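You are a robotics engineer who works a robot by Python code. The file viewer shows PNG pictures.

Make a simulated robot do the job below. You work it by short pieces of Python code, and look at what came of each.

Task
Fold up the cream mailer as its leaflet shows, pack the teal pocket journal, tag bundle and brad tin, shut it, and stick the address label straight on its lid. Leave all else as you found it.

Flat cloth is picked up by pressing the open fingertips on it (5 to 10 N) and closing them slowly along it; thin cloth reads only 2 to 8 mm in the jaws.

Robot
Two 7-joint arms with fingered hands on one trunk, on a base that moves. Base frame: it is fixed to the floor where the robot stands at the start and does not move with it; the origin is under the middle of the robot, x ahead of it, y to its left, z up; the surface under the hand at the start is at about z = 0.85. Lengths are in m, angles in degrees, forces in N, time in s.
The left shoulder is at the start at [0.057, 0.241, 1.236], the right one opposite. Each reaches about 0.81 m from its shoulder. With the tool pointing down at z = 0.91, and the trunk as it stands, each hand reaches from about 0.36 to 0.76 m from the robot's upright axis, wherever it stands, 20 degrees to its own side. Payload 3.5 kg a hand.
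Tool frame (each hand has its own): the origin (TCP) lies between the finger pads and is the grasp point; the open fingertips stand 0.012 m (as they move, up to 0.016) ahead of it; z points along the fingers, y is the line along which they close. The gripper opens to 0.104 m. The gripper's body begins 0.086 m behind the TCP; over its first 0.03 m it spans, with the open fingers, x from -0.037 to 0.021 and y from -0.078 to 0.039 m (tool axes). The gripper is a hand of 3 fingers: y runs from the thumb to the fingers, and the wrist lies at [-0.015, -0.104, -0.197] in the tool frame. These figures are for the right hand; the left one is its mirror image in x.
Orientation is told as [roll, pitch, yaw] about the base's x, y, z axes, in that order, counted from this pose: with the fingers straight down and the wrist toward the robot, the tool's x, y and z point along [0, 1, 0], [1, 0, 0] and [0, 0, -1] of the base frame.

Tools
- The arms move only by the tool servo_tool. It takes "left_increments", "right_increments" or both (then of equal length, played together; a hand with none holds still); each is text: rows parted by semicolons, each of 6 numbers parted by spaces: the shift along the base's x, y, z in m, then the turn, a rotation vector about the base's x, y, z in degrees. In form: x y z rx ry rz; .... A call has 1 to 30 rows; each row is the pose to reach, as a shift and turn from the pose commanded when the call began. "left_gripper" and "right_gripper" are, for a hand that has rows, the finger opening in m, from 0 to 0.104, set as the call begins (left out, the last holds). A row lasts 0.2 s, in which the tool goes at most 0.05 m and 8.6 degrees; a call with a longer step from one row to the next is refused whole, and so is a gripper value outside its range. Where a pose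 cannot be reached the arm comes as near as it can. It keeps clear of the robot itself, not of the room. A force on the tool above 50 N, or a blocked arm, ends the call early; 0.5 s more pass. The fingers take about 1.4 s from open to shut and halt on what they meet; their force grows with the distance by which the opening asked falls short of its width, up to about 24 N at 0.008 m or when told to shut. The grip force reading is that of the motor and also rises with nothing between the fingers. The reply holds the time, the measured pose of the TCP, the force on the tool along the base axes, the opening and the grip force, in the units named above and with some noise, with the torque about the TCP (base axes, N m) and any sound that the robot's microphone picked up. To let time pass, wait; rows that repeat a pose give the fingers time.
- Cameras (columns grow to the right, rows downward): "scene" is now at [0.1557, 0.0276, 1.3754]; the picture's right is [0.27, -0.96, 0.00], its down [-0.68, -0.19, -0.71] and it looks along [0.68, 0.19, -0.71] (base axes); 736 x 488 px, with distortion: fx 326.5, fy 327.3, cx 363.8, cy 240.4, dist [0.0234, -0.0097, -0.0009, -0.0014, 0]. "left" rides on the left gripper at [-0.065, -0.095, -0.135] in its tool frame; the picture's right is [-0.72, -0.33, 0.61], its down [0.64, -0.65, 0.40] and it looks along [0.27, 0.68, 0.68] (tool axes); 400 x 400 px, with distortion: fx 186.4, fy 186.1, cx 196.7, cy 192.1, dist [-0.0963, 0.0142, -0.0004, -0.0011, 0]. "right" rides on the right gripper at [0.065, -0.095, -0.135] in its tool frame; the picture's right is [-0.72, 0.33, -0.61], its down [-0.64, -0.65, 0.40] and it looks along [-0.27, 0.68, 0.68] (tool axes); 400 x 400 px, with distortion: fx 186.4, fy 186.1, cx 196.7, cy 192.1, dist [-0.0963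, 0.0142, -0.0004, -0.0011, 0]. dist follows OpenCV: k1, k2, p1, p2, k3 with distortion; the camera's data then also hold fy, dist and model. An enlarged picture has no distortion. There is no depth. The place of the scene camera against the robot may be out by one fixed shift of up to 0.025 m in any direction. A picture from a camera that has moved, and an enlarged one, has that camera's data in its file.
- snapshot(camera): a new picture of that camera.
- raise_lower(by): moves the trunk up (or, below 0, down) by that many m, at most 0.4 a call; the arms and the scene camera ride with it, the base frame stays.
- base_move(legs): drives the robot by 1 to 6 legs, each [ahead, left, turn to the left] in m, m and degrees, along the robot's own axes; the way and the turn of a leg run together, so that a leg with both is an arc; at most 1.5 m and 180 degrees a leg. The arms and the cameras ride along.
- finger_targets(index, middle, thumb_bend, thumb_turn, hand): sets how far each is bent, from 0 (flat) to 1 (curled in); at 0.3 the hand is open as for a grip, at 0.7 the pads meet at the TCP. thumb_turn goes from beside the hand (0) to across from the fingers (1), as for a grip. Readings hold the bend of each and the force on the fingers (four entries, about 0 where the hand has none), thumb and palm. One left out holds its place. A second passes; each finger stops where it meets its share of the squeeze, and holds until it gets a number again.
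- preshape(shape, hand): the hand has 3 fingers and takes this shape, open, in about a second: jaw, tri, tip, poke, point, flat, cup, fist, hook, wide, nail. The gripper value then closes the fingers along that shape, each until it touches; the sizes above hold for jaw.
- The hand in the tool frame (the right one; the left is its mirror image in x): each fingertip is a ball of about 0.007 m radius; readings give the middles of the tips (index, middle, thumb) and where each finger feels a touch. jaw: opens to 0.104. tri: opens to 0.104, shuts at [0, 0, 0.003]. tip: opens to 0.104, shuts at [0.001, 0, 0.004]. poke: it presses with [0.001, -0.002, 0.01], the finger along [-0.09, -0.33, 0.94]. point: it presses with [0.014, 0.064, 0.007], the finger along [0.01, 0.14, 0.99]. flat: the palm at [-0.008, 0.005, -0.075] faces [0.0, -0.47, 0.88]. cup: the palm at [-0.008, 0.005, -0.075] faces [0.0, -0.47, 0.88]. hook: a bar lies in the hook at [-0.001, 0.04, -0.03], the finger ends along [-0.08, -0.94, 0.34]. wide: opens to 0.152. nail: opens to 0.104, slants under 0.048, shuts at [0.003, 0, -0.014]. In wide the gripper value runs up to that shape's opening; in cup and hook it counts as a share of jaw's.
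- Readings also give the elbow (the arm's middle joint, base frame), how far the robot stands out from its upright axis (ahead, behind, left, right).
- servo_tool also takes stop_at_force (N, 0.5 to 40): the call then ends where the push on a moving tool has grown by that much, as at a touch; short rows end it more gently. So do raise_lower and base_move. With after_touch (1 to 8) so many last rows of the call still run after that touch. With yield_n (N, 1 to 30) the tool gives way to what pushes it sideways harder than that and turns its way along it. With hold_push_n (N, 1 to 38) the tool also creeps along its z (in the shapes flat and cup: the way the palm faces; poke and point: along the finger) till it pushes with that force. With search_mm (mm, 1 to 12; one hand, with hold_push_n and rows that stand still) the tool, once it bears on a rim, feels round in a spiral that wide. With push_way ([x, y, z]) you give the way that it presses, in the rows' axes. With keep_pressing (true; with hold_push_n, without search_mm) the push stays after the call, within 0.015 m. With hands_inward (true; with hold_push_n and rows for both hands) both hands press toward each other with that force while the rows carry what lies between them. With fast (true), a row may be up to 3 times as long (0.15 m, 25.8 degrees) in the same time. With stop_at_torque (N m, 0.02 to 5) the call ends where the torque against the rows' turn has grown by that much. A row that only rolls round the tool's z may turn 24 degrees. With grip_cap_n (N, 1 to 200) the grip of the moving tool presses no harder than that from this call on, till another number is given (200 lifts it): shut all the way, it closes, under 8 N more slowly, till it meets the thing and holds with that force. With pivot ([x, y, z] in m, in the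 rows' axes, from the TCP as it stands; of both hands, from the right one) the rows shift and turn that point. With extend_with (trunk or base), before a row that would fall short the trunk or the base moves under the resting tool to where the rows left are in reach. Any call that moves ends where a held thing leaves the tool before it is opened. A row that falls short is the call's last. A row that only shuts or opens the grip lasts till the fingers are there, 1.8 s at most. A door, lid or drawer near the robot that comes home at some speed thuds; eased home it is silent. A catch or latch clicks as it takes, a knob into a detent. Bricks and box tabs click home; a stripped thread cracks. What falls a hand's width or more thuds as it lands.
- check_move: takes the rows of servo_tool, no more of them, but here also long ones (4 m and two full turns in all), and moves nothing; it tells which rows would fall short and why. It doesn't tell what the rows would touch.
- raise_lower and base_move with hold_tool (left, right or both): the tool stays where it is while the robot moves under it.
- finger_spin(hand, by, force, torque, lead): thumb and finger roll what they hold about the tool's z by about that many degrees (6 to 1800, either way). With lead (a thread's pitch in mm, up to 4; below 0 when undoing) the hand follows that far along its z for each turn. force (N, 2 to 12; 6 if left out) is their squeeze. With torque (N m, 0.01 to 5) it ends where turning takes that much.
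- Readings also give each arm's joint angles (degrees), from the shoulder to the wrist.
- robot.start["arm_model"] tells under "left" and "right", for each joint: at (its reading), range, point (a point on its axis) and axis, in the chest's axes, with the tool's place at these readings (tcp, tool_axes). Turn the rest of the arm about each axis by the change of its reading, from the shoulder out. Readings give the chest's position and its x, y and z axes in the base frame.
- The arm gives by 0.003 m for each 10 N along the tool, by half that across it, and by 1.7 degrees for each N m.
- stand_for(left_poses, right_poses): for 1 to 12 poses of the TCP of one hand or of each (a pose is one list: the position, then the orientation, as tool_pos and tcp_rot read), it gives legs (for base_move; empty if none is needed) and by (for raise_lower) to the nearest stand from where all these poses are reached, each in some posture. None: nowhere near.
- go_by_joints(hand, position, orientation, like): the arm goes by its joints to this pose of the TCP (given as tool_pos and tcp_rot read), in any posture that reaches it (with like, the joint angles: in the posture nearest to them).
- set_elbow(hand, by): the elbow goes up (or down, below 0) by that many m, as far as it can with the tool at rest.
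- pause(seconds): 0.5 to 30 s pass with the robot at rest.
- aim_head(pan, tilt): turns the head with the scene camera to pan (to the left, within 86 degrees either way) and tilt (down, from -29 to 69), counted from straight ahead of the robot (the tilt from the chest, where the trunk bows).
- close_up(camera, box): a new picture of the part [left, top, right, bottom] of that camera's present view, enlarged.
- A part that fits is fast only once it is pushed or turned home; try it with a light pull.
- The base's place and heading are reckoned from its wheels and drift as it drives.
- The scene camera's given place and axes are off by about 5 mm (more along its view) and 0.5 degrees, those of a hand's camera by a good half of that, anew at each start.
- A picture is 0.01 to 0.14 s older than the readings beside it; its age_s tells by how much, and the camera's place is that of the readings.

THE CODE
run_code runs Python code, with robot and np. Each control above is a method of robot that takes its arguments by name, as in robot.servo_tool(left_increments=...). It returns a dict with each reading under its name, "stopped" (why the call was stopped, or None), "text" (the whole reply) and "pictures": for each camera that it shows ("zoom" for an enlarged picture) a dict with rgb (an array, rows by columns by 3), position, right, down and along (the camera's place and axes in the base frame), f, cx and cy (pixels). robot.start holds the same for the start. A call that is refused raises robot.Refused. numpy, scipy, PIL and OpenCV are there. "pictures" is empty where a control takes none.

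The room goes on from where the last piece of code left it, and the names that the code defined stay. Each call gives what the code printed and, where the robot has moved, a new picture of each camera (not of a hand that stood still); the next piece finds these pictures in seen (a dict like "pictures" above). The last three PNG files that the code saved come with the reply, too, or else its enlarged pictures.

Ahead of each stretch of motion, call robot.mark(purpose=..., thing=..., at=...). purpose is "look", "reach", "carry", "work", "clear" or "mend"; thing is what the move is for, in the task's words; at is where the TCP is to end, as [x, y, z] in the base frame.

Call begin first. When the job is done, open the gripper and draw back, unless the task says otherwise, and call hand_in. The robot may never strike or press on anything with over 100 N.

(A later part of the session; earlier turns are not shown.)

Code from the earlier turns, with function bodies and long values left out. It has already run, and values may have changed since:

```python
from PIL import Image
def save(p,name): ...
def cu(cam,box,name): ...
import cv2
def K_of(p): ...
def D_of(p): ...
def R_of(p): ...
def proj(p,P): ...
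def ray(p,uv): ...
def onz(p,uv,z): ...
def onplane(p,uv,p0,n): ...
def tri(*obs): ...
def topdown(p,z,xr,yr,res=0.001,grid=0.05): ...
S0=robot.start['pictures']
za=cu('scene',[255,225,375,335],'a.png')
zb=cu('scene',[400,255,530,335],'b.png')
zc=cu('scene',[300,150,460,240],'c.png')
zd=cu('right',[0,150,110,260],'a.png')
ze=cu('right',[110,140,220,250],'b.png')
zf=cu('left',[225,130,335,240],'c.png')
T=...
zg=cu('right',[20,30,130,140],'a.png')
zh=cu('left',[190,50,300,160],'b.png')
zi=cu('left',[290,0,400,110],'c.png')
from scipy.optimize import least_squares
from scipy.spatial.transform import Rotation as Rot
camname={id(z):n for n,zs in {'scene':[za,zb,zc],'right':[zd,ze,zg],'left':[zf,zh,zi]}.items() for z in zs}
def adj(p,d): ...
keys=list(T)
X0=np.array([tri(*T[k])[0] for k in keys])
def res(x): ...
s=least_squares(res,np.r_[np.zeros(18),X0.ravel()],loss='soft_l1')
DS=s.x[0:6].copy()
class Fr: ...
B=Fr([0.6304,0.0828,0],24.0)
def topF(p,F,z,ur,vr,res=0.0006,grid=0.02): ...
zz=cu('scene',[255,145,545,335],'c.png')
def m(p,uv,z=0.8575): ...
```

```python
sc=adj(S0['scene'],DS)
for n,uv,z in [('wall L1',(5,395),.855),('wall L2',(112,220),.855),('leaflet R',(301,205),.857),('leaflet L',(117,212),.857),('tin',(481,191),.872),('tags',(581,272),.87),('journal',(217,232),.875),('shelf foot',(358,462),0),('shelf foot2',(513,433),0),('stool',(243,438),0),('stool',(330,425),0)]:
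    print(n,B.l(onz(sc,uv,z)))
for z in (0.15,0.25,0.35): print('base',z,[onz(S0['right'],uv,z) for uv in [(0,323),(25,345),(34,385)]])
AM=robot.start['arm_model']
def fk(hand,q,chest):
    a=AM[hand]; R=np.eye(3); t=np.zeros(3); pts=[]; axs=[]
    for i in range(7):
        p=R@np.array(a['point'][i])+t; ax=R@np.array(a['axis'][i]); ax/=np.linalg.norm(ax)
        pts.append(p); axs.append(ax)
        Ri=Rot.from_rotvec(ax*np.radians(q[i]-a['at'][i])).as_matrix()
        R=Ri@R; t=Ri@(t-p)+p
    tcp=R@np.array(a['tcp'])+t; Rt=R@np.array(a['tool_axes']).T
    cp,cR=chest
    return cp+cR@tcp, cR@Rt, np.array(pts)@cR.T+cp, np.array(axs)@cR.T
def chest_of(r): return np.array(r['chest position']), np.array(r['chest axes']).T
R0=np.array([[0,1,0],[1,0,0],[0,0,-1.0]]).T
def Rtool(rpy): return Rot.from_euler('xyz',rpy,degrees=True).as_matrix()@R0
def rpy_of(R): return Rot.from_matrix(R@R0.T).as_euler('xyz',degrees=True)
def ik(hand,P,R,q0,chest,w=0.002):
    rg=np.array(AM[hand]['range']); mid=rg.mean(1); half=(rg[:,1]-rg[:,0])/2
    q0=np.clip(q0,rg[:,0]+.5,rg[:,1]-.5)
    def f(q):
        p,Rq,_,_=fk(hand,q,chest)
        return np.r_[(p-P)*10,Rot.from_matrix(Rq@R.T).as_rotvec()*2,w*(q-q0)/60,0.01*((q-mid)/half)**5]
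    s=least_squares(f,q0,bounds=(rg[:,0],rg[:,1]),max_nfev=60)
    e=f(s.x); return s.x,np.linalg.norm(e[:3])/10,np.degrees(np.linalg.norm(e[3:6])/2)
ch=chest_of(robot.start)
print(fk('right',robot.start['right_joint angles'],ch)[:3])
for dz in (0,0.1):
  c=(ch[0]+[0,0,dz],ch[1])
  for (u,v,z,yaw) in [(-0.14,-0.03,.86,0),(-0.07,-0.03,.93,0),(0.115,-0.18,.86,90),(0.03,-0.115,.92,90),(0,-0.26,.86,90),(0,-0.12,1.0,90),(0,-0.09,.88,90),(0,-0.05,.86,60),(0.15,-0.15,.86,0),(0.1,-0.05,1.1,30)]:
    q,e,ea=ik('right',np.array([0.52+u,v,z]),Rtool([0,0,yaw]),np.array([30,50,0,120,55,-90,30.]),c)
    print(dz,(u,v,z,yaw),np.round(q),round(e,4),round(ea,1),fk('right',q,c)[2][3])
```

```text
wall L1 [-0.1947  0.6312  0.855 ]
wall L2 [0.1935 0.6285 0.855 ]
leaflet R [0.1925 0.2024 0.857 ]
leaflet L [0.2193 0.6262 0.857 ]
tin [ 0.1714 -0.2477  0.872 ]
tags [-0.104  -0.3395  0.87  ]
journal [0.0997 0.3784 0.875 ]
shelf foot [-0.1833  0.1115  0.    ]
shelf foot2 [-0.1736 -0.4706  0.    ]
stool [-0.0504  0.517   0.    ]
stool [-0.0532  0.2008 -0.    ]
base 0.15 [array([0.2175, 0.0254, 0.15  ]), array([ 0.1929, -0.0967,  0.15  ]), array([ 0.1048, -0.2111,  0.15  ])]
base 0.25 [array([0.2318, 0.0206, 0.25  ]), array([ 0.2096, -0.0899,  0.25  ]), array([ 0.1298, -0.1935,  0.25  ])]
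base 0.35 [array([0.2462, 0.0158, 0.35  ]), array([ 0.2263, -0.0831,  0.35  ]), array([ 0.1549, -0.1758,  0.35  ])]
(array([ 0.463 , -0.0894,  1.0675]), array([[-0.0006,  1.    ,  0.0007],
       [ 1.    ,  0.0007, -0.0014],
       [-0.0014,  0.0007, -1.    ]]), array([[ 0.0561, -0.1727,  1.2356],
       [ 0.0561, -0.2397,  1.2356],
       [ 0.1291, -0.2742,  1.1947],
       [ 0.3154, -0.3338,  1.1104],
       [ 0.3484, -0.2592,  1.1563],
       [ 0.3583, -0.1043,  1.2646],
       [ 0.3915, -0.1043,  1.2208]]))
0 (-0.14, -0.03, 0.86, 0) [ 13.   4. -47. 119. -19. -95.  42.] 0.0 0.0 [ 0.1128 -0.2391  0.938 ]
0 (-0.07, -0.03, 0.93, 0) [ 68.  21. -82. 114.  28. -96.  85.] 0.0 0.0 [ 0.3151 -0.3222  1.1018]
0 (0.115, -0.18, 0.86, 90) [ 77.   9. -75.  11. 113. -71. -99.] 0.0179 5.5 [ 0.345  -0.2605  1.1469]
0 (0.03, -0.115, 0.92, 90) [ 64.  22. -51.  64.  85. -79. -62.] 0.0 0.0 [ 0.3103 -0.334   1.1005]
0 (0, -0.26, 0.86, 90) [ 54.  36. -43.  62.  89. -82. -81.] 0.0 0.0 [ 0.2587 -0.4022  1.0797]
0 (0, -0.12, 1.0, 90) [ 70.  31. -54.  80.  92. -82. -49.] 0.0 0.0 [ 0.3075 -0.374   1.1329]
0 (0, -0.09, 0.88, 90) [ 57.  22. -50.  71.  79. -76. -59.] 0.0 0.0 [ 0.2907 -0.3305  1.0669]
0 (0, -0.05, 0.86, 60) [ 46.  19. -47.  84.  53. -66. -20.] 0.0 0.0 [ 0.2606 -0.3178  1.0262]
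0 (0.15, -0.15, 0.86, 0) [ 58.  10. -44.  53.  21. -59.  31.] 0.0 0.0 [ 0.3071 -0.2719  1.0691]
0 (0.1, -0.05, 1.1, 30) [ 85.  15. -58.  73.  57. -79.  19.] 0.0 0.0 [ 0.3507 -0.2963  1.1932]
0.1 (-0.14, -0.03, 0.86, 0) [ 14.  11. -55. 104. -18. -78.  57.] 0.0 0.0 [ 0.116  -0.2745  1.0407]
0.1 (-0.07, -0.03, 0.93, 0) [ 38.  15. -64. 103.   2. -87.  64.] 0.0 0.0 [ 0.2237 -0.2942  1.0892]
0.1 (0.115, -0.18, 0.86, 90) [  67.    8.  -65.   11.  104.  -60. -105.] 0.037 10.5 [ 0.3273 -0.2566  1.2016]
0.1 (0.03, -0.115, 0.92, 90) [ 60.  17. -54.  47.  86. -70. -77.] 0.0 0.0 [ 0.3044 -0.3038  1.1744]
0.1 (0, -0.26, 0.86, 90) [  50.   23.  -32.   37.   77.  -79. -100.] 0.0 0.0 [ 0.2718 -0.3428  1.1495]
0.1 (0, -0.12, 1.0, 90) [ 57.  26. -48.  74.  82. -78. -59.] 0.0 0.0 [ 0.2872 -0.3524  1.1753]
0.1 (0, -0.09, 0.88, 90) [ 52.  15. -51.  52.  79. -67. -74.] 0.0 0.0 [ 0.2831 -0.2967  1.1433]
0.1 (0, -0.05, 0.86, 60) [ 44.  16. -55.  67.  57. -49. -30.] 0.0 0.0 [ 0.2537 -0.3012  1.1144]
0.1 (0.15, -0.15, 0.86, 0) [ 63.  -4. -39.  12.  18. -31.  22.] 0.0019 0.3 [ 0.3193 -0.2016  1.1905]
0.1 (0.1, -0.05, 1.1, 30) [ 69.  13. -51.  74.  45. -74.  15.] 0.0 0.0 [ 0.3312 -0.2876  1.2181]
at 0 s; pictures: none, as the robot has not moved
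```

```python
tgt=B.w([-0.49,0,0]); th=np.radians(24.1)
V=np.array([[np.sin(th),-(1-np.cos(th))],[1-np.cos(th),np.sin(th)]])/th
al=np.linalg.solve(V,tgt[:2]-np.array([-0.0006,-0.0013])); print(tgt,al)
robot.mark(purpose='reach',thing='cream mailer',at=[float(x) for x in B.w([-0.03,-0.09,1.067])])
r=robot.base_move(legs=[[float(al[0]),float(al[1]),24.1]])
print(r['stopped'],r['robot x, y, heading'])
r=robot.aim_head(pan=0,tilt=52)
print(r['text'])
```

```text
[ 0.1828 -0.1165  0.    ] [ 0.1564 -0.1521]
None [0.1835, -0.116, 23.6]
t: 3.2
left_tool_pos: [0.4404, 0.3873, 1.0667]
left_tcp_rot: [0.0, -0.1, 23.7]
left_wrist_force: [0.0, 0.4, 0.2]
left_ft_torque: [-0.01, 0.02, 0.02]
left_width: 0.1036
left_grasp_force: 0.0
left_shape: jaw
left_bend: [0.3, 0.3, 0.3, 0.97]
left_finger forces: [0.1, 0.1, 0.0, 0.1, 0.0, 0.1]
left_fingertips: [[-0.0058, 0.0574, 0.0026], [0.0114, 0.0591, 0.0041], [-0.0002, -0.059, 0.0021]]
left_joint angles: [28.3, 55.9, 1.9, 128.1, 55.1, -99.1, 30.2]
left_elbow: [0.1229, 0.3937, 1.091]
right_tool_pos: [0.6448, -0.0102, 1.0673]
right_tcp_rot: [0.0, 0.0, 23.8]
right_wrist_force: [0.3, 0.5, 0.1]
right_ft_torque: [-0.05, 0.01, -0.01]
right_width: 0.1037
right_grasp_force: 0.0
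right_shape: jaw
right_bend: [0.3, 0.3, 0.3, 0.97]
right_finger forces: [0.0, 0.0, 0.0, 0.0, 0.0, 0.0]
right_fingertips: [[0.0059, 0.0578, 0.0026], [-0.0112, 0.0588, 0.0036], [0.0001, -0.0585, 0.0023]]
right_joint angles: [66.6, 22.4, -51.8, 121.9, 35.9, -115.2, 64.6]
right_elbow: [0.6086, -0.2932, 1.1102]
trunk travel left (down, up): [-0.332, 0.422]
robot x, y, heading: [0.184, -0.1163, 23.6]
stands out: [0.54, 0.24, 0.568, 0.404]
chest position: [0.2189, -0.1009, 1.2377]
chest axes: [[0.9105, 0.4004, -0.1032], [-0.4025, 0.9154, 0.0], [0.0944, 0.0415, 0.9947]]
head pan, tilt: [0.0, 51.9]
at 3 s; pictures: scene, right, left
```

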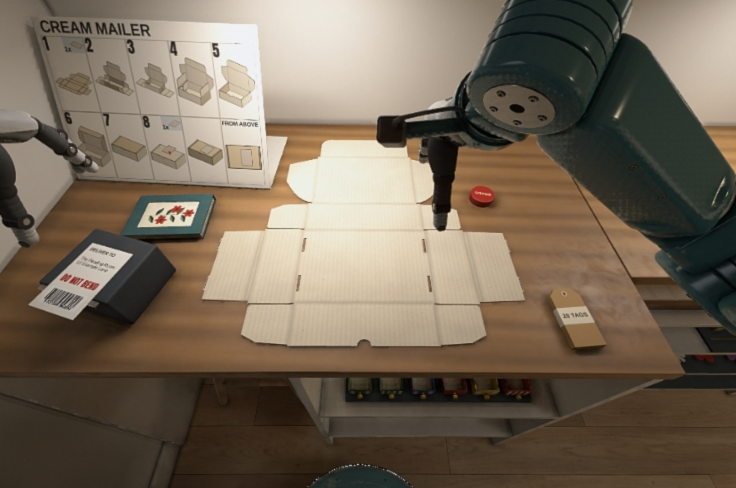

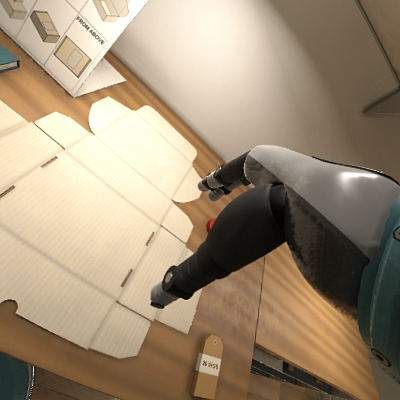

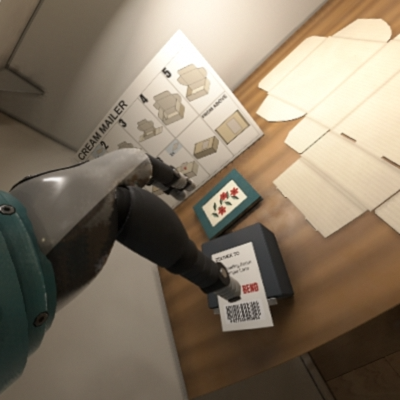

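```python
S1=dict(seen); r1=r
cu('scene',[55,105,165,180],'a.png')
cu('scene',[135,105,265,190],'b.png')
y0=cu('scene',[195,130,535,356],'c.png')
print({k:v for k,v in seen['scene'].items() if k!='rgb'})
```

```text
{'position': array([ 0.3226, -0.0544,  1.3634]), 'right': array([ 0.4023, -0.9155,  0.    ]), 'down': array([-0.7208, -0.3167, -0.6166]), 'along': array([ 0.5645,  0.2481, -0.7873]), 'f': 326.5, 'cx': 363.8, 'cy': 240.4, 'fy': 327.3, 'dist': array([ 0.0234, -0.0097, -0.0009, -0.0014,  0.    ]), 'model': 'radial', 'age_s': 0.038}
at 3 s; pictures: a.png, b.png, c.png
```

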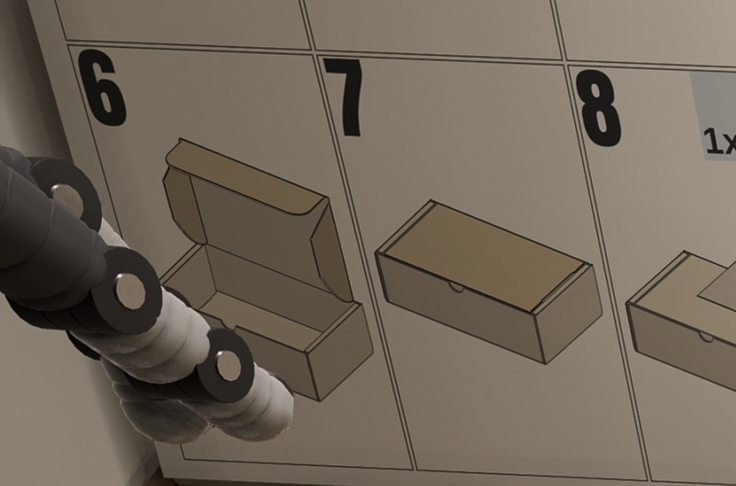

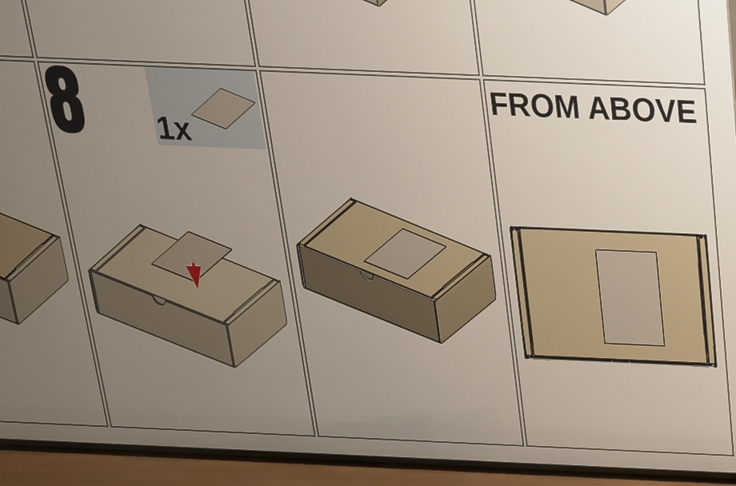

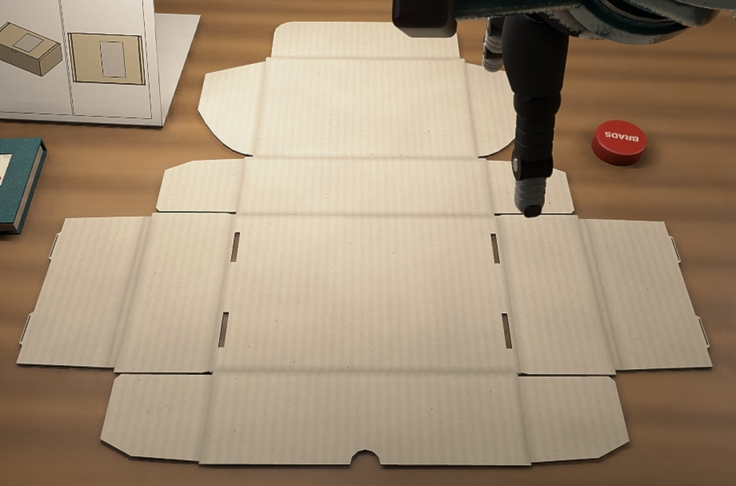

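```python
y1=cu('right',[0,160,200,360],'a.png')
y2=cu('left',[250,10,400,250],'b.png')
y3=cu('scene',[40,30,180,120],'c.png')
```

```text
at 3 s; pictures: a.png, b.png, c.png
```

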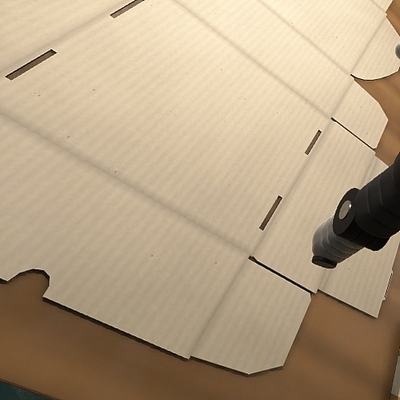

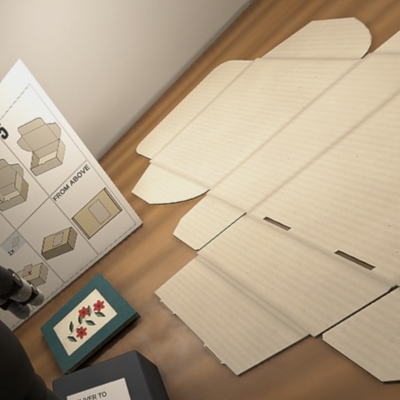

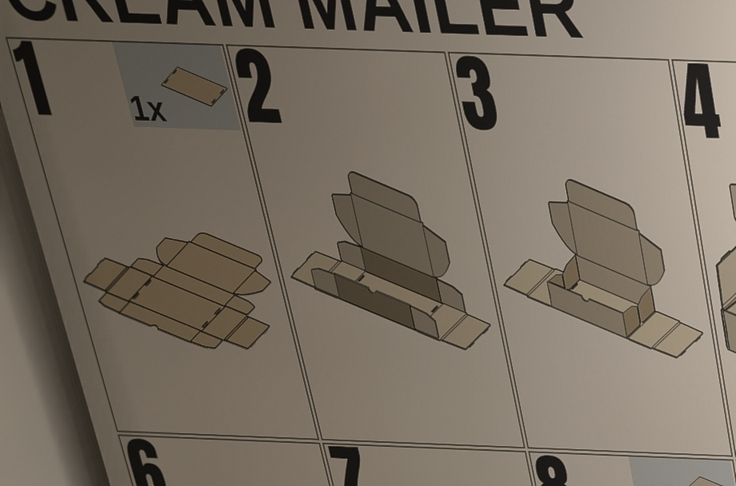

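```python
MP={'Lif':(-.0735,.270),'Lib':(.0735,.270),'Rif':(-.0735,-.270),'Rib':(.0735,-.270),
'Lsf':(-.080,.1935),'Lsb':(.080,.1935),'Rsf':(-.080,-.1935),'Rsb':(.080,-.1935),
'LSb':(.0415,.1139),'LSf':(-.0415,.1139),'RSb':(.0415,-.1139),'RSf':(-.0415,-.1139),
'nL':(-.1506,.011),'nR':(-.1506,-.011),'fR':(-.1506,-.1175),'fL':(-.1506,.1175),
'eR1':(-.145,-.167),'eR2':(-.133,-.1912),'eL1':(-.145,.167),'eL2':(-.133,.1912),'eBL':(.133,.1912),
'Ld1':(.276,.1728),'Ld2':(.217,.1728),'Rd1':(.276,-.1728),'Rd2':(.217,-.1728),'lTL':(.305,.110),'lTR':(.305,-.110)}
nm={'L inner front':'Lif','L inner back':'Lib','L side front':'Lsf','L side back':'Lsb','L slot back':'LSb','L slot front':'LSf','notch L':'nL','notch R':'nR','front R':'fR','ear R1':'eR1','ear R2':'eR2','R side front':'Rsf','R slot front':'RSf','R slot back':'RSb','R inner back':'Rib','L dust 1':'Ld1','L dust 2':'Ld2','lid TL':'lTL','lid TR':'lTR','R dust 1':'Rd1','R dust 2':'Rd2','BL ear':'eBL'}
OBS=[(0,camname[id(p)],p,nm[k],uv) for k in nm for p,uv in T[k]]
for k,uv in {'Lif':(16,362),'Lib':(65,218),'Rif':(712,366),'Rib':(664,222),'LSb':(235.3,247),'LSf':(223.7,329.5),'RSb':(495,248),'RSf':(506.7,330.7),'fL':(199,463),'fR':(531,464),'nL':(350,463),'nR':(381,463),'eL2':(100,439),'eL1':(131,456),'eR2':(629,442),'eR1':(598,458),'Ld1':(205,73),'Ld2':(198,108),'lTL':(266,57),'eBL':(165,169)}.items(): OBS.append((1,'scene',y0,k,uv))
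for k,uv in {'LSf':(31,64),'RSf':(271.5,212.5),'RSb':(312.5,142),'nR':(43,297),'fR':(188,358),'eR1':(248,374),'eR2':(283,365),'Rif':(378,317)}.items(): OBS.append((1,'right',y1,k,uv))
for k,uv in {'Lif':(238,375),'Lib':(154,292),'LSb':(277,224),'LSf':(355,260),'Ld1':(132,191),'Ld2':(149,204),'eL2':(383,381),'eBL':(173,234)}.items(): OBS.append((1,'left',y2,k,uv))
def adjc(p,d):
    R=R_of(p); q=dict(p); q['position']=np.array(p['position'])+R.T@d[:3]
    Rn=Rot.from_rotvec(R.T@d[3:6]).as_matrix()@R.T
    q['right'],q['down'],q['along']=Rn.T; return q
mk=list(MP)
def res2(x):
    d={'scene':x[0:6],'left':x[6:12],'right':x[12:18]}
    F=[Fr([x[18],x[19],x[24]],x[20]),Fr([x[21],x[22],x[24]],x[23])]
    dm=x[26:].reshape(-1,2); r=[]
    for st,c,p,k,uv in OBS:
        P=F[st].w(np.r_[(np.array(MP[k])+dm[mk.index(k)])*x[25],0])
        r+=list((proj(adjc(p,d[c]),P)[0]-uv)/0.8)
    r+=list(x[0:3]/0.013)+list(x[3:6]/np.radians(0.4))
    for o in (6,12): r+=list(x[o:o+3]/0.003)+list(x[o+3:o+6]/np.radians(0.3))
    r+=list(dm.ravel()/0.0007)+[(x[18]-x[21])/0.006,(x[19]-x[22])/0.006,(x[20]-x[23])/0.7]
    return np.array(r)
x0=np.r_[np.zeros(18),.6304,.0828,24,.6304,.0828,24,.8575,1,np.zeros(2*len(mk))]
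s2=least_squares(res2,x0,loss='soft_l1',x_scale='jac')
print(s2.x[:18].reshape(3,6),s2.x[18:26]); print(np.round(res2(s2.x)[:2*len(OBS)],1))
cov=np.linalg.inv(s2.jac.T@s2.jac); print(np.sqrt(np.diag(cov))[:26])
CAL={'scene':s2.x[0:6].copy(),'left':s2.x[6:12].copy(),'right':s2.x[12:18].copy()}
B=Fr([s2.x[21],s2.x[22],0],s2.x[23]); ZB=s2.x[24]
# check with the fingertips
def tips(r,h):
    R=Rtool(r[h+'_tcp_rot']); return np.array(r[h+'_tool_pos'])+np.array(r[h+'_fingertips'])@R.T
print(proj(adjc(y0,CAL['scene']),tips(r1,'right')),proj(y0,tips(r1,'right')))
```

```text
[[-0.0059  0.0013  0.0122 -0.0018  0.0071 -0.0072]
 [-0.0072  0.002  -0.0031  0.0007  0.0055  0.0038]
 [-0.0007 -0.0035  0.0008  0.0001  0.0012  0.0038]] [ 0.632   0.0859 24.0817  0.6327  0.0826 23.7357  0.8591  1.0015]
[-0.2 -0.2  1.1 -0.1  0.  -0.1 -0.1  0.1 -0.   0.7 -0.1 -0.3 -0.6 -0.3  0.4 -1.3  0.1  0.1  0.4 -0.5 -0.  -0.1 -0.2 -0.4 -0.2  0.1  0.3 -0.8  0.1
  0.5  0.2 -0.4  0.1 -0.5  0.   0.7 -0.1 -1.   0.  -1.1 -1.1  1.3 -0.7  0.  -0.3  0.4  0.4 -0.1 -1.3 -1.   0.1 -0.1 -2.3 -0.7  0.3 -2.2  0.3  0.8
 -0.2 -0.9 -0.5 -0.  -0.1 -0.2 -0.4 -1.2 -0.   0.6 -0.5  0.3  0.4  0.4 -0.5 -3.7 -0.4 -0.1 -0.1 -0.7 -1.8  1.2  0.3  0.3  0.4  0.5 -0.3  0.5  0.5
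 -0.8 -0.3 -0.2  1.6 -0.3 -0.3 -0.6  0.3  0.5  0.2 -0.3  0.5  0.3  0.4  0.4  0.5  0.5 -0.1  0.4  0.6  0.2  0.5 -0.8 -0.2  0.1 -0.4 -0.2 -0.1 -0.5
 -0.6 -0.6  0.3  0.3  0.2 -0.1  0.1 -0.1 -0.4  0.2 -0.5  1.2  0.   1.1  0.6 -0.6 -0.3 -0.7 -0.2 -0.9  1.  -0.6  0.4  0.4 -0.6  1.7  0.3 -0.1 -0.2
  0.2  0.4  0.3 -0.   0.2  1.5  0.3  0.5 -0.7  1.4  0.9  2.   0.6  0.1  1.3 -0.4  1.2 -1.   0.9  0.4  1.  -0.4  0.6 -1.4  1.2 -1.   2.1  0.7  0.6
 -0.2  1.5 -0.5  1.1]
[0.0019 0.0027 0.0021 0.0013 0.0029 0.0028 0.0029 0.002  0.0029 0.0026 0.0025 0.0029 0.0027 0.0024 0.0025 0.0026 0.0027 0.0027 0.005  0.0026 0.2194
 0.0038 0.0024 0.2164 0.004  0.009 ]
[[499.9625  66.8599]
 [526.1257  67.3307]
 [536.3201 204.7938]] [[491.2404  73.4313]
 [516.8261  73.6434]
 [525.2636 208.1136]]
at 3 s; pictures: none, as the robot has not moved
```

```python
from scipy.spatial.transform import Slerp
ST={'r':r}
def upd(r):
    ST['r']=r; return r
def pose(h,r=None):
    r=r or ST['r']; return np.array(r[h+'_tool_pos']),Rtool(r[h+'_tcp_rot'])
def RL(yaw=0,pitch=0,roll=0,lean=0):
    # tool orientation in the box frame: pitch/roll about the hand's own heading (pitch>0: fingertips swing toward the wrist side), lean about box v axis
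    return Rot.from_euler('y',lean,degrees=True).as_matrix()@Rot.from_euler('xyz',[roll,pitch,yaw],degrees=True).as_matrix()@R0
def lpose(h,r=None):
    P,R=pose(h,r); return B.l(P),B.R.T@R
def ltips(h,r=None): return B.l(tips(r or ST['r'],h))
def dens(h,wps,step=0.04,dang=7.5):
    # wps: list of (p_local,R_local[,n]); returns the dense list of poses
    p0,Ra=lpose(h); out=[]
    for w in wps:
        p1=np.array(w[0],float); Rb=Ra if w[1] is None else w[1]
        a=np.degrees(Rot.from_matrix(Rb@Ra.T).magnitude())
        n=max(1,int(np.ceil(np.linalg.norm(p1-p0)/step-1e-6)),int(np.ceil(a/dang-1e-6)),w[2] if len(w)>2 else 1)
        sl=Slerp([0,1],Rot.from_matrix([Ra,Rb]))
        for i in range(1,n+1): out.append((p0+(p1-p0)*i/n,sl(i/n).as_matrix()))
        p0,Ra=p1,Rb
    return out
def smooth(h,wps,n=None,step=0.04,dang=7.0):
    # rounded path through the waypoints, evenly paced, easing out at the end
    d=[lpose(h)]+dens(h,wps,0.005,1.0)
    P=np.array([x[0] for x in d]); k=7
    Pp=np.vstack([2*P[0]-P[1:k+1][::-1],P,2*P[-1]-P[-k-1:-1][::-1]]) if len(P)>k+1 else None
    if Pp is not None:
        P=np.stack([np.convolve(Pp[:,i],np.ones(2*k+1)/(2*k+1),'valid') for i in range(3)],1)
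    Rs=Rot.from_matrix([x[1] for x in d])
    c=np.r_[0,np.cumsum(np.maximum(np.linalg.norm(np.diff(P,axis=0),axis=1)/step,np.degrees((Rs[1:]*Rs[:-1].inv()).magnitude())/dang)+1e-9)]
    n=max(n or 0,int(np.ceil(c[-1]))+1)
    t=np.r_[np.arange(1,n-1),n-1.35,n-1]/(n-1)*c[-1] if n>2 else np.linspace(0,c[-1],n+1)[1:]
    t=np.clip(t,0,c[-1]); sl=Slerp(c,Rs)
    return [(np.array([np.interp(x,c,P[:,i]) for i in range(3)]),sl(x).as_matrix()) for x in t]
def rows(h,ps):
    P0,Rq=pose(h); out=[]
    for p,R in ps:
        d=B.w(p)-P0; rv=Rot.from_matrix(B.R@R@Rq.T).as_rotvec(degrees=True)
        out.append(' '.join('%.5f'%x for x in d)+' '+' '.join('%.3f'%x for x in rv))
    return '; '.join(out)
def args(L,R):
    n=max(len(L or []),len(R or [])); a={}
    if L: a['left_increments']=rows('left',L+[L[-1]]*(n-len(L)))
    if R: a['right_increments']=rows('right',R+[R[-1]]*(n-len(R)))
    return a
def show(r=None,hs=('left','right')):
    r=r or ST['r']; print('t',r['t'],'stopped',r['stopped'],[l for l in r['text'].split('\n') if 'sound' in l.lower() or 'short' in l.lower() or 'click' in l.lower()])
    for h in hs:
        p,R=lpose(h,r); print(' ',h,p,'rpy',np.round(rpy_of(R),1),'F',np.round(np.array(r[h+'_wrist_force'])@B.R,1),'w',r[h+'_width'],'ff',r[h+'_finger forces'],'q',np.round(r[h+'_joint angles']))
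def go(L=None,R=None,quiet=False,**kw):
    r=upd(robot.servo_tool(**args(L,R),**kw))
    if not quiet: show(r,[h for h,x in (('left',L),('right',R)) if x])
    return r
def chk(L=None,R=None):
    r=robot.check_move(**args(L,R)); print(r['text']); return r
def mark(purpose,thing,p): robot.mark(purpose=purpose,thing=thing,at=[round(float(x),4) for x in B.w(p)])
show()
for v in (-0.04,-0.07):
  for yaw,pit in ((0,0),(0,-10),(15,-10)):
    print(v,yaw,pit); chk(R=smooth('right',[([-0.145,v,0.865],RL(yaw,pit))]))
chk(L=smooth('left',[([0,0.07,0.95],RL(-70)),([0,0.07,0.86],RL(-70))]))
print(RL(0,-10))
```

```text
t 3.2 stopped None []
  left [-0.0534  0.3563  1.0667] rpy [ 0.  -0.1 -0. ] F [0.2 0.4 0.2] w 0.1036 ff [0.1, 0.1, 0.0, 0.1, 0.0, 0.1] q [ 28.  56.   2. 128.  55. -99.  30.]
  right [-0.0263 -0.0898  1.0673] rpy [0.  0.  0.1] F [0.5 0.3 0.1] w 0.1037 ff [0.0, 0.0, 0.0, 0.0, 0.0, 0.0] q [  67.   22.  -52.  122.   36. -115.   65.]
-0.04 0 0
every row is in reach
right fingertips at the last pose, as now bent (base frame): [[0.567, 0.016, 0.862], [0.575, 0.001, 0.861], [0.462, -0.036, 0.863]]
-0.04 0 -10
right hand would fall short: row 7 (row 7: the arm would meet the robot's body; short by 0.006 m and 0.0 degrees; the last pose is in reach with the trunk moved by 0.05 m; with extend_with the robot looks for a place from which the rows are in reach)
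right fingertips at the last pose, as now bent (base frame): [[0.567, 0.016, 0.872], [0.574, 0.001, 0.871], [0.463, -0.036, 0.853]]
-0.04 15 -10
every row is in reach
right fingertips at the last pose, as now bent (base frame): [[0.557, 0.028, 0.872], [0.569, 0.016, 0.871], [0.471, -0.049, 0.853]]
-0.07 0 0
every row is in reach
right fingertips at the last pose, as now bent (base frame): [[0.579, -0.011, 0.862], [0.587, -0.026, 0.861], [0.474, -0.064, 0.863]]
-0.07 0 -10
every row is in reach
right fingertips at the last pose, as now bent (base frame): [[0.579, -0.011, 0.872], [0.586, -0.026, 0.871], [0.475, -0.063, 0.853]]
-0.07 15 -10
every row is in reach
right fingertips at the last pose, as now bent (base frame): [[0.569, 0.001, 0.872], [0.581, -0.012, 0.871], [0.483, -0.076, 0.853]]
every row is in reach
left fingertips at the last pose, as now bent (base frame): [[0.64, 0.101, 0.858], [0.653, 0.112, 0.857], [0.564, 0.189, 0.859]]
[[ 0.      0.9848  0.1736]
 [ 1.      0.      0.    ]
 [ 0.      0.1736 -0.9848]]
at 3 s; pictures: scene
```

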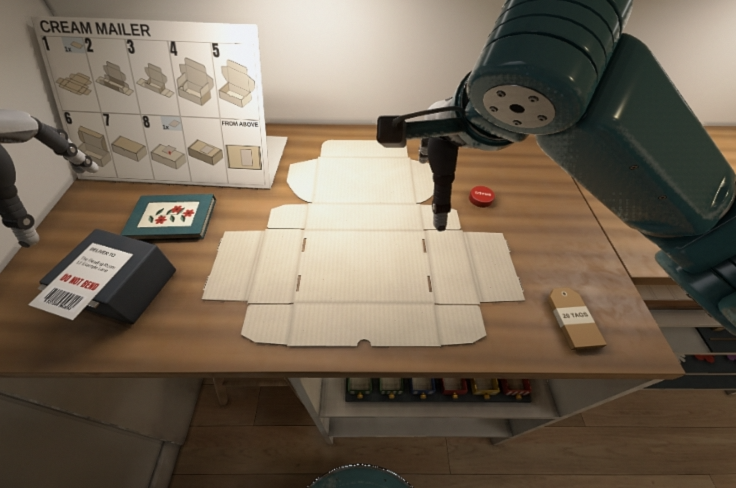

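```python
mark('reach','cream mailer',[-0.148,-0.06,0.885])
upd(robot.preshape(shape='nail',hand='right')); upd(robot.preshape(shape='nail',hand='left'))
print(ST['r']['right_fingertips'],ST['r']['right_bend'])
Lp=smooth('left',[([-0.01,0.12,0.98],RL(-50)),([0,0.07,0.885],RL(-70))])
Rp=smooth('right',[([-0.148,-0.06,0.885],RL(0,-8))],n=len(Lp))
r=go(Lp,Rp,left_gripper=0.02,right_gripper=0.036)
for h in ('left','right'): print(r[h+'_fingertips'],r[h+'_bend'],ltips(h))
```

```text
[[0.0001, 0.0585, 0.0016], [-0.0095, -0.0044, -0.0471], [-0.0002, -0.0596, 0.0014]] [0.31, 0.93, 0.3, 0.97]
t 7.7 stopped None []
  left [0.0006 0.0684 0.8862] rpy [ -0.2  -0.1 -69.7] F [-0.2  1.2  0.2] w 0.0204 ff [0.1, 0.0, 0.0, 0.1, 0.0, 0.0] q [ 44.  22. -42.  92.  59. -74. -28.]
  right [-0.1475 -0.0605  0.885 ] rpy [-0.  -7.8 -0. ] F [-0.5 -0.6  0. ] w 0.0356 ff [0.0, 0.0, 0.0, 0.0, 0.1, 0.1] q [  50.   26.  -92.  133.   -1. -107.   91.]
[[-0.0036, 0.0173, -0.0145], [0.009, -0.004, -0.047], [-0.0033, -0.0175, -0.015]] [0.72, 0.93, 0.5, 1.0] [[ 0.0032  0.051   0.9007]
 [ 0.0077  0.0754  0.9332]
 [-0.0086  0.0838  0.9012]]
[[0.0021, 0.0253, -0.0145], [-0.0095, -0.0044, -0.0471], [0.0017, -0.0261, -0.015]] [0.68, 0.93, 0.47, 1.0] [[-0.1244 -0.0584  0.9028]
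 [-0.1582 -0.07    0.9311]
 [-0.1754 -0.0588  0.8963]]
at 8 s; pictures: scene, right, left
```

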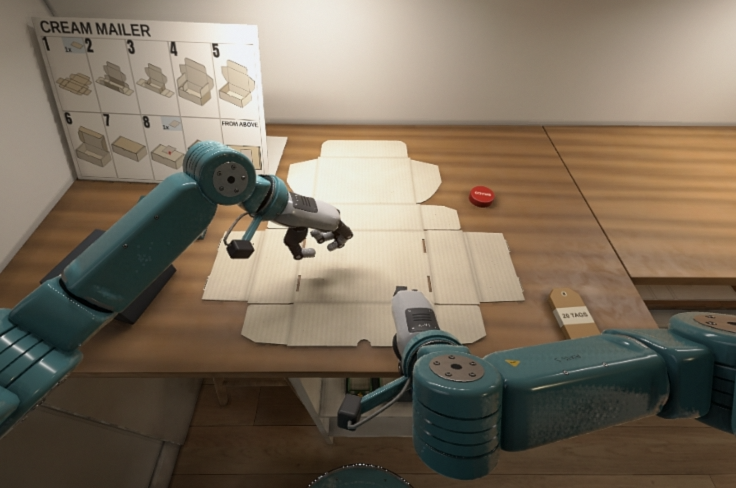

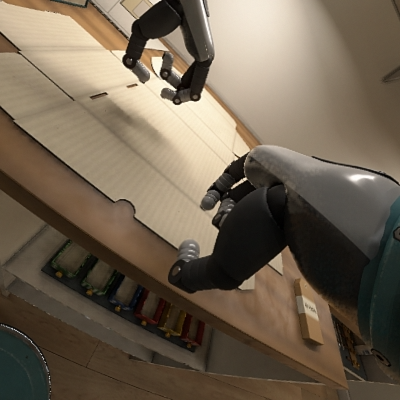

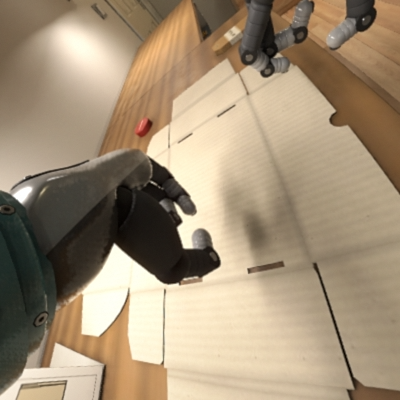

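```python
S2=dict(seen); r2=ST['r']
def dots(p,cam,Ps,name,col=(255,0,0)):
    im=np.asarray(p['rgb']).astype('uint8').copy()
    for uv in proj(adjc(p,CAL[cam]),Ps): cv2.circle(im,(int(round(uv[0])),int(round(uv[1]))),2,col,-1)
    Image.fromarray(im).save(name)
allt=np.vstack([tips(r2,'left'),tips(r2,'right')])
w0=cu('right',[115,20,215,120],'a.png'); dots(w0,'right',allt,'a.png')
w1=cu('left',[250,0,380,90],'b.png'); dots(w1,'left',allt,'b.png')
w2=cu('scene',[275,205,365,270],'c.png'); dots(w2,'scene',allt,'c.png')
for p,c in ((w0,'right'),(w1,'left'),(w2,'scene')): print(proj(adjc(p,CAL[c]),allt))
```

```text
[[217.7037 319.9001]
 [220.5415 193.0418]
 [138.1636 255.4665]
 [355.6668 701.5175]
 [450.5973 777.5896]
 [294.7024 862.3311]]
[[-138.1291  638.4085]
 [-207.3792  673.2339]
 [-106.0901  709.9613]
 [ 103.6643  275.5354]
 [ 179.3704  103.1153]
 [ 264.3347  183.2017]]
[[ 478.1968  322.7101]
 [ 359.6435  217.7629]
 [ 330.6277  362.2695]
 [ 995.9781  838.8326]
 [1091.0357  946.9798]
 [1014.5741 1108.3288]]
at 8 s; pictures: a.png, b.png, c.png
```

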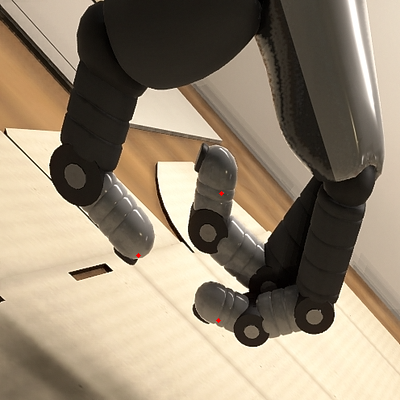

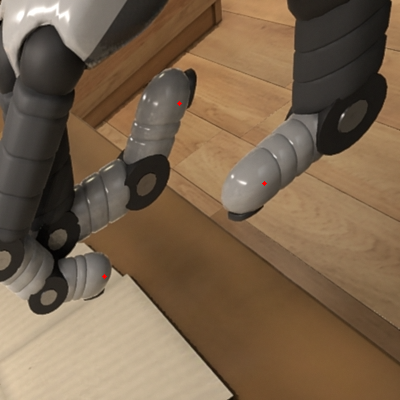

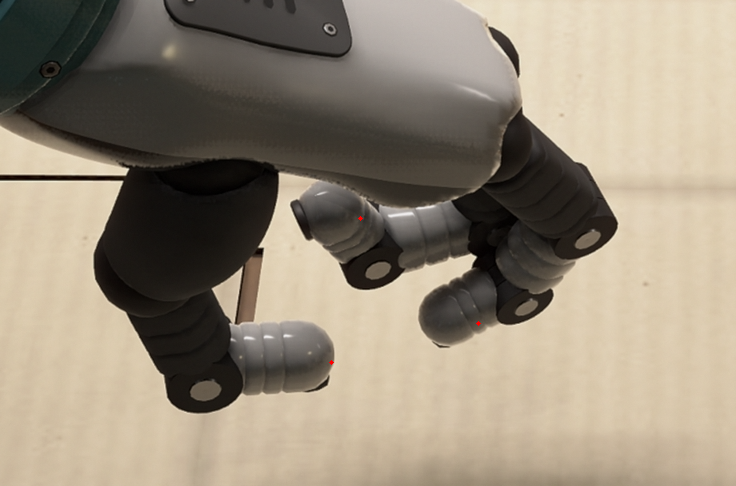

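```python
w3=cu('right',[150,160,260,300],'a.png')
w4=cu('left',[150,180,300,310],'b.png')
w5=cu('right',[0,70,160,230],'c.png')
print(proj(adjc(w3,CAL['right']),allt[3:]),proj(adjc(w4,CAL['left']),allt[:3]))
for p,c in ((w4,'left'),(w5,'right')):
    for k in ['LSb','LSf','nL','nR','fL','eL1','eL2','Lsf']:
        print(c,k,proj(adjc(p,CAL[c]),B.w([*MP[k],ZB]))[0])
```

```text
[[204.9964 131.7712]
 [281.6214 193.1744]
 [155.7877 261.5752]] [[119.0104  86.6567]
 [ 48.2234 122.255 ]
 [151.7603 159.7975]]
left LSb [116.3334 288.8317]
left LSf [317.7465 254.5446]
left nL [ 554.7218 -132.3325]
left nR [ 519.6227 -169.9286]
left fL [849.5969 183.5198]
left eL1 [1089.2561  509.5824]
left eL2 [1143.8277  742.1334]
left Lsf [641.5965 667.8047]
right LSb [335.6594  67.3974]
right LSf [260.281   86.7872]
right nL [301.9675 322.0718]
right nR [344.3232 353.4077]
right fL [ 44.7829 131.7996]
right eL1 [-91.6656  12.6519]
right eL2 [-124.0944  -49.1747]
right Lsf [ 42.1525 -42.1099]
at 8 s; pictures: a.png, b.png, c.png
```

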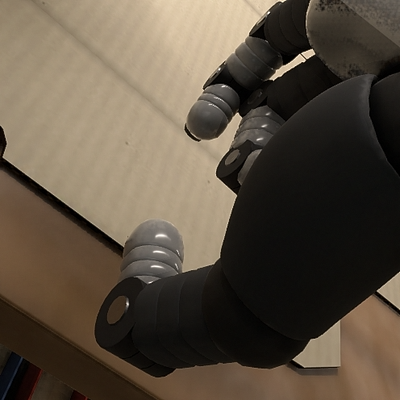

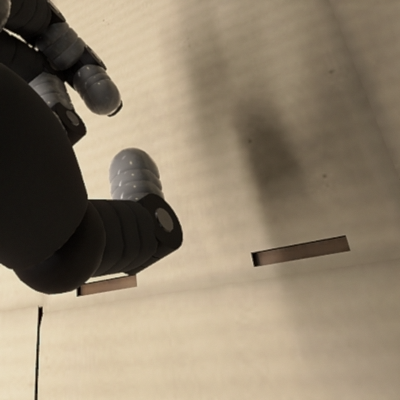

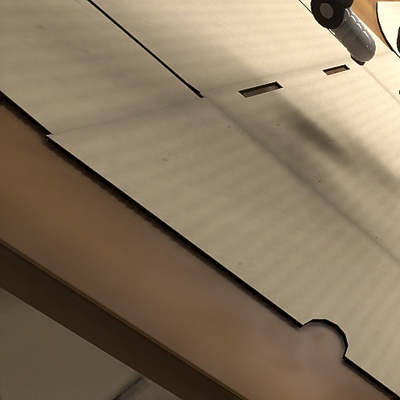

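```python
OBS+=[(1,'left',w4,'LSf',(300.5,251.5)),(1,'left',w4,'LSb',(107,285)),(1,'right',w5,'LSb',(335.5,69.5)),(1,'right',w5,'LSf',(260.5,89.5)),(1,'right',w5,'nL',(302,321)),(1,'right',w5,'nR',(348,352)),(1,'right',w5,'fL',(45,136))]
t1=tips(r1,'right')
TOB=[('right',w0,allt[0],(209,297)),('right',w0,allt[1],(218,162)),('right',w0,allt[2],(135,241)),
('left',w1,allt[3],(91,271)),('left',w1,allt[4],(171,90)),('left',w1,allt[5],(244,195)),
('scene',w2,allt[0],(448,315)),('scene',w2,allt[1],(330,213)),('scene',w2,allt[2],(303,354)),
('right',w3,allt[3],(208,118)),('right',w3,allt[5],(153,249)),('left',w4,allt[0],(100,95)),('left',w4,allt[2],(134,172)),
('scene',y0,t1[2],(531,201)),('scene',y0,t1[0],(492,61))]
def res3(x):
    d={'scene':x[0:6],'left':x[6:12],'right':x[12:18]}; r=[]
    for c,p,P,uv in TOB:
        sig=0.0007*p['f']/np.linalg.norm(P-p['position'])
        r+=list((proj(adjc(p,d[c]),P)[0]-uv)/sig)
    return np.r_[r,res2(x)]
s3=least_squares(res3,s2.x,loss='soft_l1',x_scale='jac')
print(s3.x[:18].reshape(3,6),s3.x[18:26]); rr=res3(s3.x); print(np.round(rr[:2*len(TOB)],1)); print(np.round(rr[2*len(TOB):2*len(TOB)+2*len(OBS)],1))
cov=np.linalg.inv(s3.jac.T@s3.jac); print(np.sqrt(np.diag(cov))[:26])
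CAL={'scene':s3.x[0:6].copy(),'left':s3.x[6:12].copy(),'right':s3.x[12:18].copy()}
B=Fr([s3.x[21],s3.x[22],0],s3.x[23]); ZB=s3.x[24]
print({k:np.round((np.array(MP[k])+s3.x[26:].reshape(-1,2)[i])*s3.x[25],4) for i,k in enumerate(mk)})
show(); print(ltips('right'))
```

```text
[[-0.0028  0.0029  0.0156 -0.0038  0.0118 -0.0035]
 [-0.0012 -0.      0.0003  0.0047  0.0068  0.0059]
 [-0.0016  0.0009  0.0041 -0.0022  0.0087  0.0062]] [ 0.6333  0.0798 23.8029  0.6352  0.0774 23.4168  0.8548  1.0011]
[ 2.5  3.3 -1.6  6.  -2.2 -3.8 -0.3  4.2 -4.6  8.4  6.3 -9.4  1.4 -1.   0.6 -2.1  0.2 -0.5 -1.8  0.2  0.9 -0.3  1.4 -0.2 -0.1 -0.8 -2.  -1.2  0.2
  0.2]
[-0.1  1.2  0.1 -0.4 -0.1  0.4 -0.7 -0.4  0.2  2.2 -0.6 -0.5 -0.5  0.   0.  -1.8  0.3  0.9  0.4 -0.8 -0.  -0.4  0.1 -0.4  0.2  0.7 -0.4 -1.3  1.
 -0.  -0.3  0.1  0.8 -1.5 -0.2  0.8  0.8 -2.1  0.1 -0.5 -1.   0.9 -0.5  0.3 -0.4 -0.   0.5  0.2 -1.8 -1.4  0.2  0.1 -3.  -0.7  0.  -2.1  0.4  1.1
 -0.5 -0.8 -0.7  0.  -0.2 -0.1 -0.9 -0.7  0.1  0.6 -0.4  0.3 -0.8  1.2 -0.3 -4.  -0.5  0.  -0.4 -0.9 -1.8  0.9  0.3  0.2  0.2  0.5  0.   0.3  0.2
 -0.3 -0.6 -0.5  2.1 -0.2 -0.5 -1.3  0.7  0.7  0.1 -0.9  1.1  0.5  0.3  0.2  0.6  0.1 -0.2  0.8  0.6 -0.3  0.5 -1.4 -0.4 -0.  -0.1 -0.6 -0.1 -0.7
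 -0.4 -1.1  0.2 -0.   0.1 -0.5  1.3  0.3 -0.7 -0.3 -0.9  0.3 -0.2  0.1  0.5 -1.4 -0.1 -0.8 -0.5 -1.4  0.7 -1.2  0.4 -0.2 -0.6  1.1  0.3 -0.6 -0.2
 -0.3  0.8  0.9  0.2  0.9  1.5  1.   1.4 -0.4  2.1  1.6  2.7  1.   0.6  1.7 -0.5  1.8 -0.6  1.1  0.7  0.9  0.6  0.6 -0.4  1.1 -0.3  2.   1.3  0.4
  0.3  1.8  0.2  0.9  1.1  0.3 -0.8  0.5  0.1 -1.4  0.  -2.5  0.1  2.3 -3.2  2.9  0.1 -2.4]
[0.0011 0.0008 0.0008 0.0014 0.002  0.0013 0.0004 0.0006 0.0007 0.0019 0.0018 0.0013 0.0006 0.0005 0.0008 0.0018 0.0021 0.0013 0.0008 0.0005 0.1106
 0.0006 0.0004 0.1161 0.0008 0.0021]
{'Lif': array([-0.0723,  0.2705]), 'Lib': array([0.0732, 0.2705]), 'Rif': array([-0.0723, -0.2706]), 'Rib': array([ 0.0733, -0.2711]), 'Lsf': array([-0.0798,  0.194 ]), 'Lsb': array([0.0799, 0.1938]), 'Rsf': array([-0.0798, -0.1936]), 'Rsb': array([ 0.0801, -0.1937]), 'LSb': array([0.0412, 0.114 ]), 'LSf': array([-0.0416,  0.1142]), 'RSb': array([ 0.0417, -0.114 ]), 'RSf': array([-0.0414, -0.114 ]), 'nL': array([-0.1508,  0.0115]), 'nR': array([-0.1506, -0.011 ]), 'fR': array([-0.1506, -0.1175]), 'fL': array([-0.1514,  0.1172]), 'eR1': array([-0.1454, -0.1671]), 'eR2': array([-0.1333, -0.1915]), 'eL1': array([-0.1459,  0.1671]), 'eL2': array([-0.1331,  0.1917]), 'eBL': array([0.1335, 0.1915]), 'Ld1': array([0.2754, 0.1726]), 'Ld2': array([0.2181, 0.1727]), 'Rd1': array([ 0.2762, -0.173 ]), 'Rd2': array([ 0.2183, -0.1726]), 'lTL': array([0.3043, 0.1095]), 'lTR': array([ 0.3052, -0.1101])}
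t 7.7 stopped None []
  left [-0.      0.0742  0.8862] rpy [ -0.2  -0.1 -69.4] F [-0.2  1.2  0.2] w 0.0204 ff [0.1, 0.0, 0.0, 0.1, 0.0, 0.0] q [ 44.  22. -42.  92.  59. -74. -28.]
  right [-0.1473 -0.0556  0.885 ] rpy [-0.  -7.8  0.3] F [-0.5 -0.6  0. ] w 0.0356 ff [0.0, 0.0, 0.0, 0.0, 0.1, 0.1] q [  50.   26.  -92.  133.   -1. -107.   91.]
[[-0.1242 -0.0533  0.9028]
 [-0.158  -0.0651  0.9311]
 [-0.1752 -0.054   0.8963]]
at 8 s; pictures: none, as the robot has not moved
```

```python
TOB=TOB[6:]
s3=least_squares(res3,s3.x,loss='soft_l1',x_scale='jac')
print(s3.x[:18].reshape(3,6),s3.x[18:26])
CAL={'scene':s3.x[0:6].copy(),'left':s3.x[6:12].copy(),'right':s3.x[12:18].copy()}
B=Fr([s3.x[21],s3.x[22],0],s3.x[23]); ZB=s3.x[24]
def A(p,c): return adjc(p,CAL[c])
def intool(h,X,r): P,R=pose(h,r); return (X-P)@R
for n,h,ob in [('R thumb IP','right',[(A(w1,'left'),(352,114)),(A(w3,'right'),(119,308))]),
 ('L thumb IP','left',[(A(w0,'right'),(73,174)),(A(w2,'scene'),(204,390)),(A(w4,'left'),(165,218))]),
 ('L idx DIP','left',[(A(w0,'right'),(253,332)),(A(w2,'scene'),(524,308))]),
 ('L idx PIP','left',[(A(w0,'right'),(314,317)),(A(w2,'scene'),(588,241))]),
 ('L mid DIP','left',[(A(w0,'right'),(206,232)),(A(w2,'scene'),(378,270))]),
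 ('L thumb nail','left',[(A(w0,'right'),(131,263)),(A(w2,'scene'),(324,386))]),
 ('L idx nail','left',[(A(w0,'right'),(196,308)),(A(w2,'scene'),(440,346)),(A(w4,'left'),(117,111))]),
 ('L idx MCP','left',[(A(w0,'right'),(350,185)),(A(w2,'scene'),(505,140))]),
 ('R idx nail','right',[(A(w1,'left'),(100,296)),(A(w3,'right'),(191,135))]),
 ('R mid DIP','right',[(A(w1,'left'),(146,185)),(A(w3,'right'),(232,157))]),
 ]:
    X,e=tri(*ob); print(n,intool(h,X,r2),np.round(e,4))
print(r2['left_fingertips'],r2['right_fingertips'])
X=onplane(A(w1,'left'),(229,218),tips(r2,'right')[2],pose('right',r2)[1][:,0]); print('R thumb nail',intool('right',X,r2))
cu('left',[322,25,357,60],'a.png'); cu('right',[135,62,165,92],'b.png')
show()
```

```text
[[-0.0033  0.0032  0.0147 -0.0026  0.0126 -0.0031]
 [-0.0012 -0.0008 -0.0012  0.0049  0.0056  0.0074]
 [-0.001   0.0004  0.0028 -0.0033  0.0088  0.0068]] [ 0.6326  0.0796 23.7489  0.6346  0.0773 23.3733  0.8562  1.0004]
R thumb IP [ 0.0084 -0.0483 -0.0231] [0.0002 0.0002]
L thumb IP [-0.0106 -0.0409 -0.0227] [0.0002 0.0004 0.0005]
L idx DIP [-0.0114  0.033  -0.0193] [0.0009 0.0009]
L idx PIP [-0.0134  0.0477 -0.0395] [0.0004 0.0004]
L mid DIP [ 0.0001  0.0025 -0.0328] [0.0001 0.0001]
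L thumb nail [-0.0101 -0.0146 -0.0105] [0.0007 0.0007]
L idx nail [-0.0048  0.0128 -0.0088] [0.0012 0.002  0.0014]
L idx MCP [-0.0122  0.0303 -0.0791] [0.0002 0.0002]
R idx nail [ 0.0006  0.0223 -0.0067] [0.0008 0.0008]
R mid DIP [-0.0022  0.0034 -0.0326] [0.0001 0.0001]
[[-0.0036, 0.0173, -0.0145], [0.009, -0.004, -0.047], [-0.0033, -0.0175, -0.015]] [[0.0021, 0.0253, -0.0145], [-0.0095, -0.0044, -0.0471], [0.0017, -0.0261, -0.015]]
R thumb nail [ 0.0017 -0.0209 -0.0089]
t 7.7 stopped None []
  left [0.0005 0.0741 0.8862] rpy [ -0.2  -0.1 -69.4] F [-0.2  1.2  0.2] w 0.0204 ff [0.1, 0.0, 0.0, 0.1, 0.0, 0.0] q [ 44.  22. -42.  92.  59. -74. -28.]
  right [-0.1467 -0.0557  0.885 ] rpy [-0.  -7.8  0.3] F [-0.5 -0.6  0. ] w 0.0356 ff [0.0, 0.0, 0.0, 0.0, 0.1, 0.1] q [  50.   26.  -92.  133.   -1. -107.   91.]
at 8 s; pictures: a.png, b.png
```

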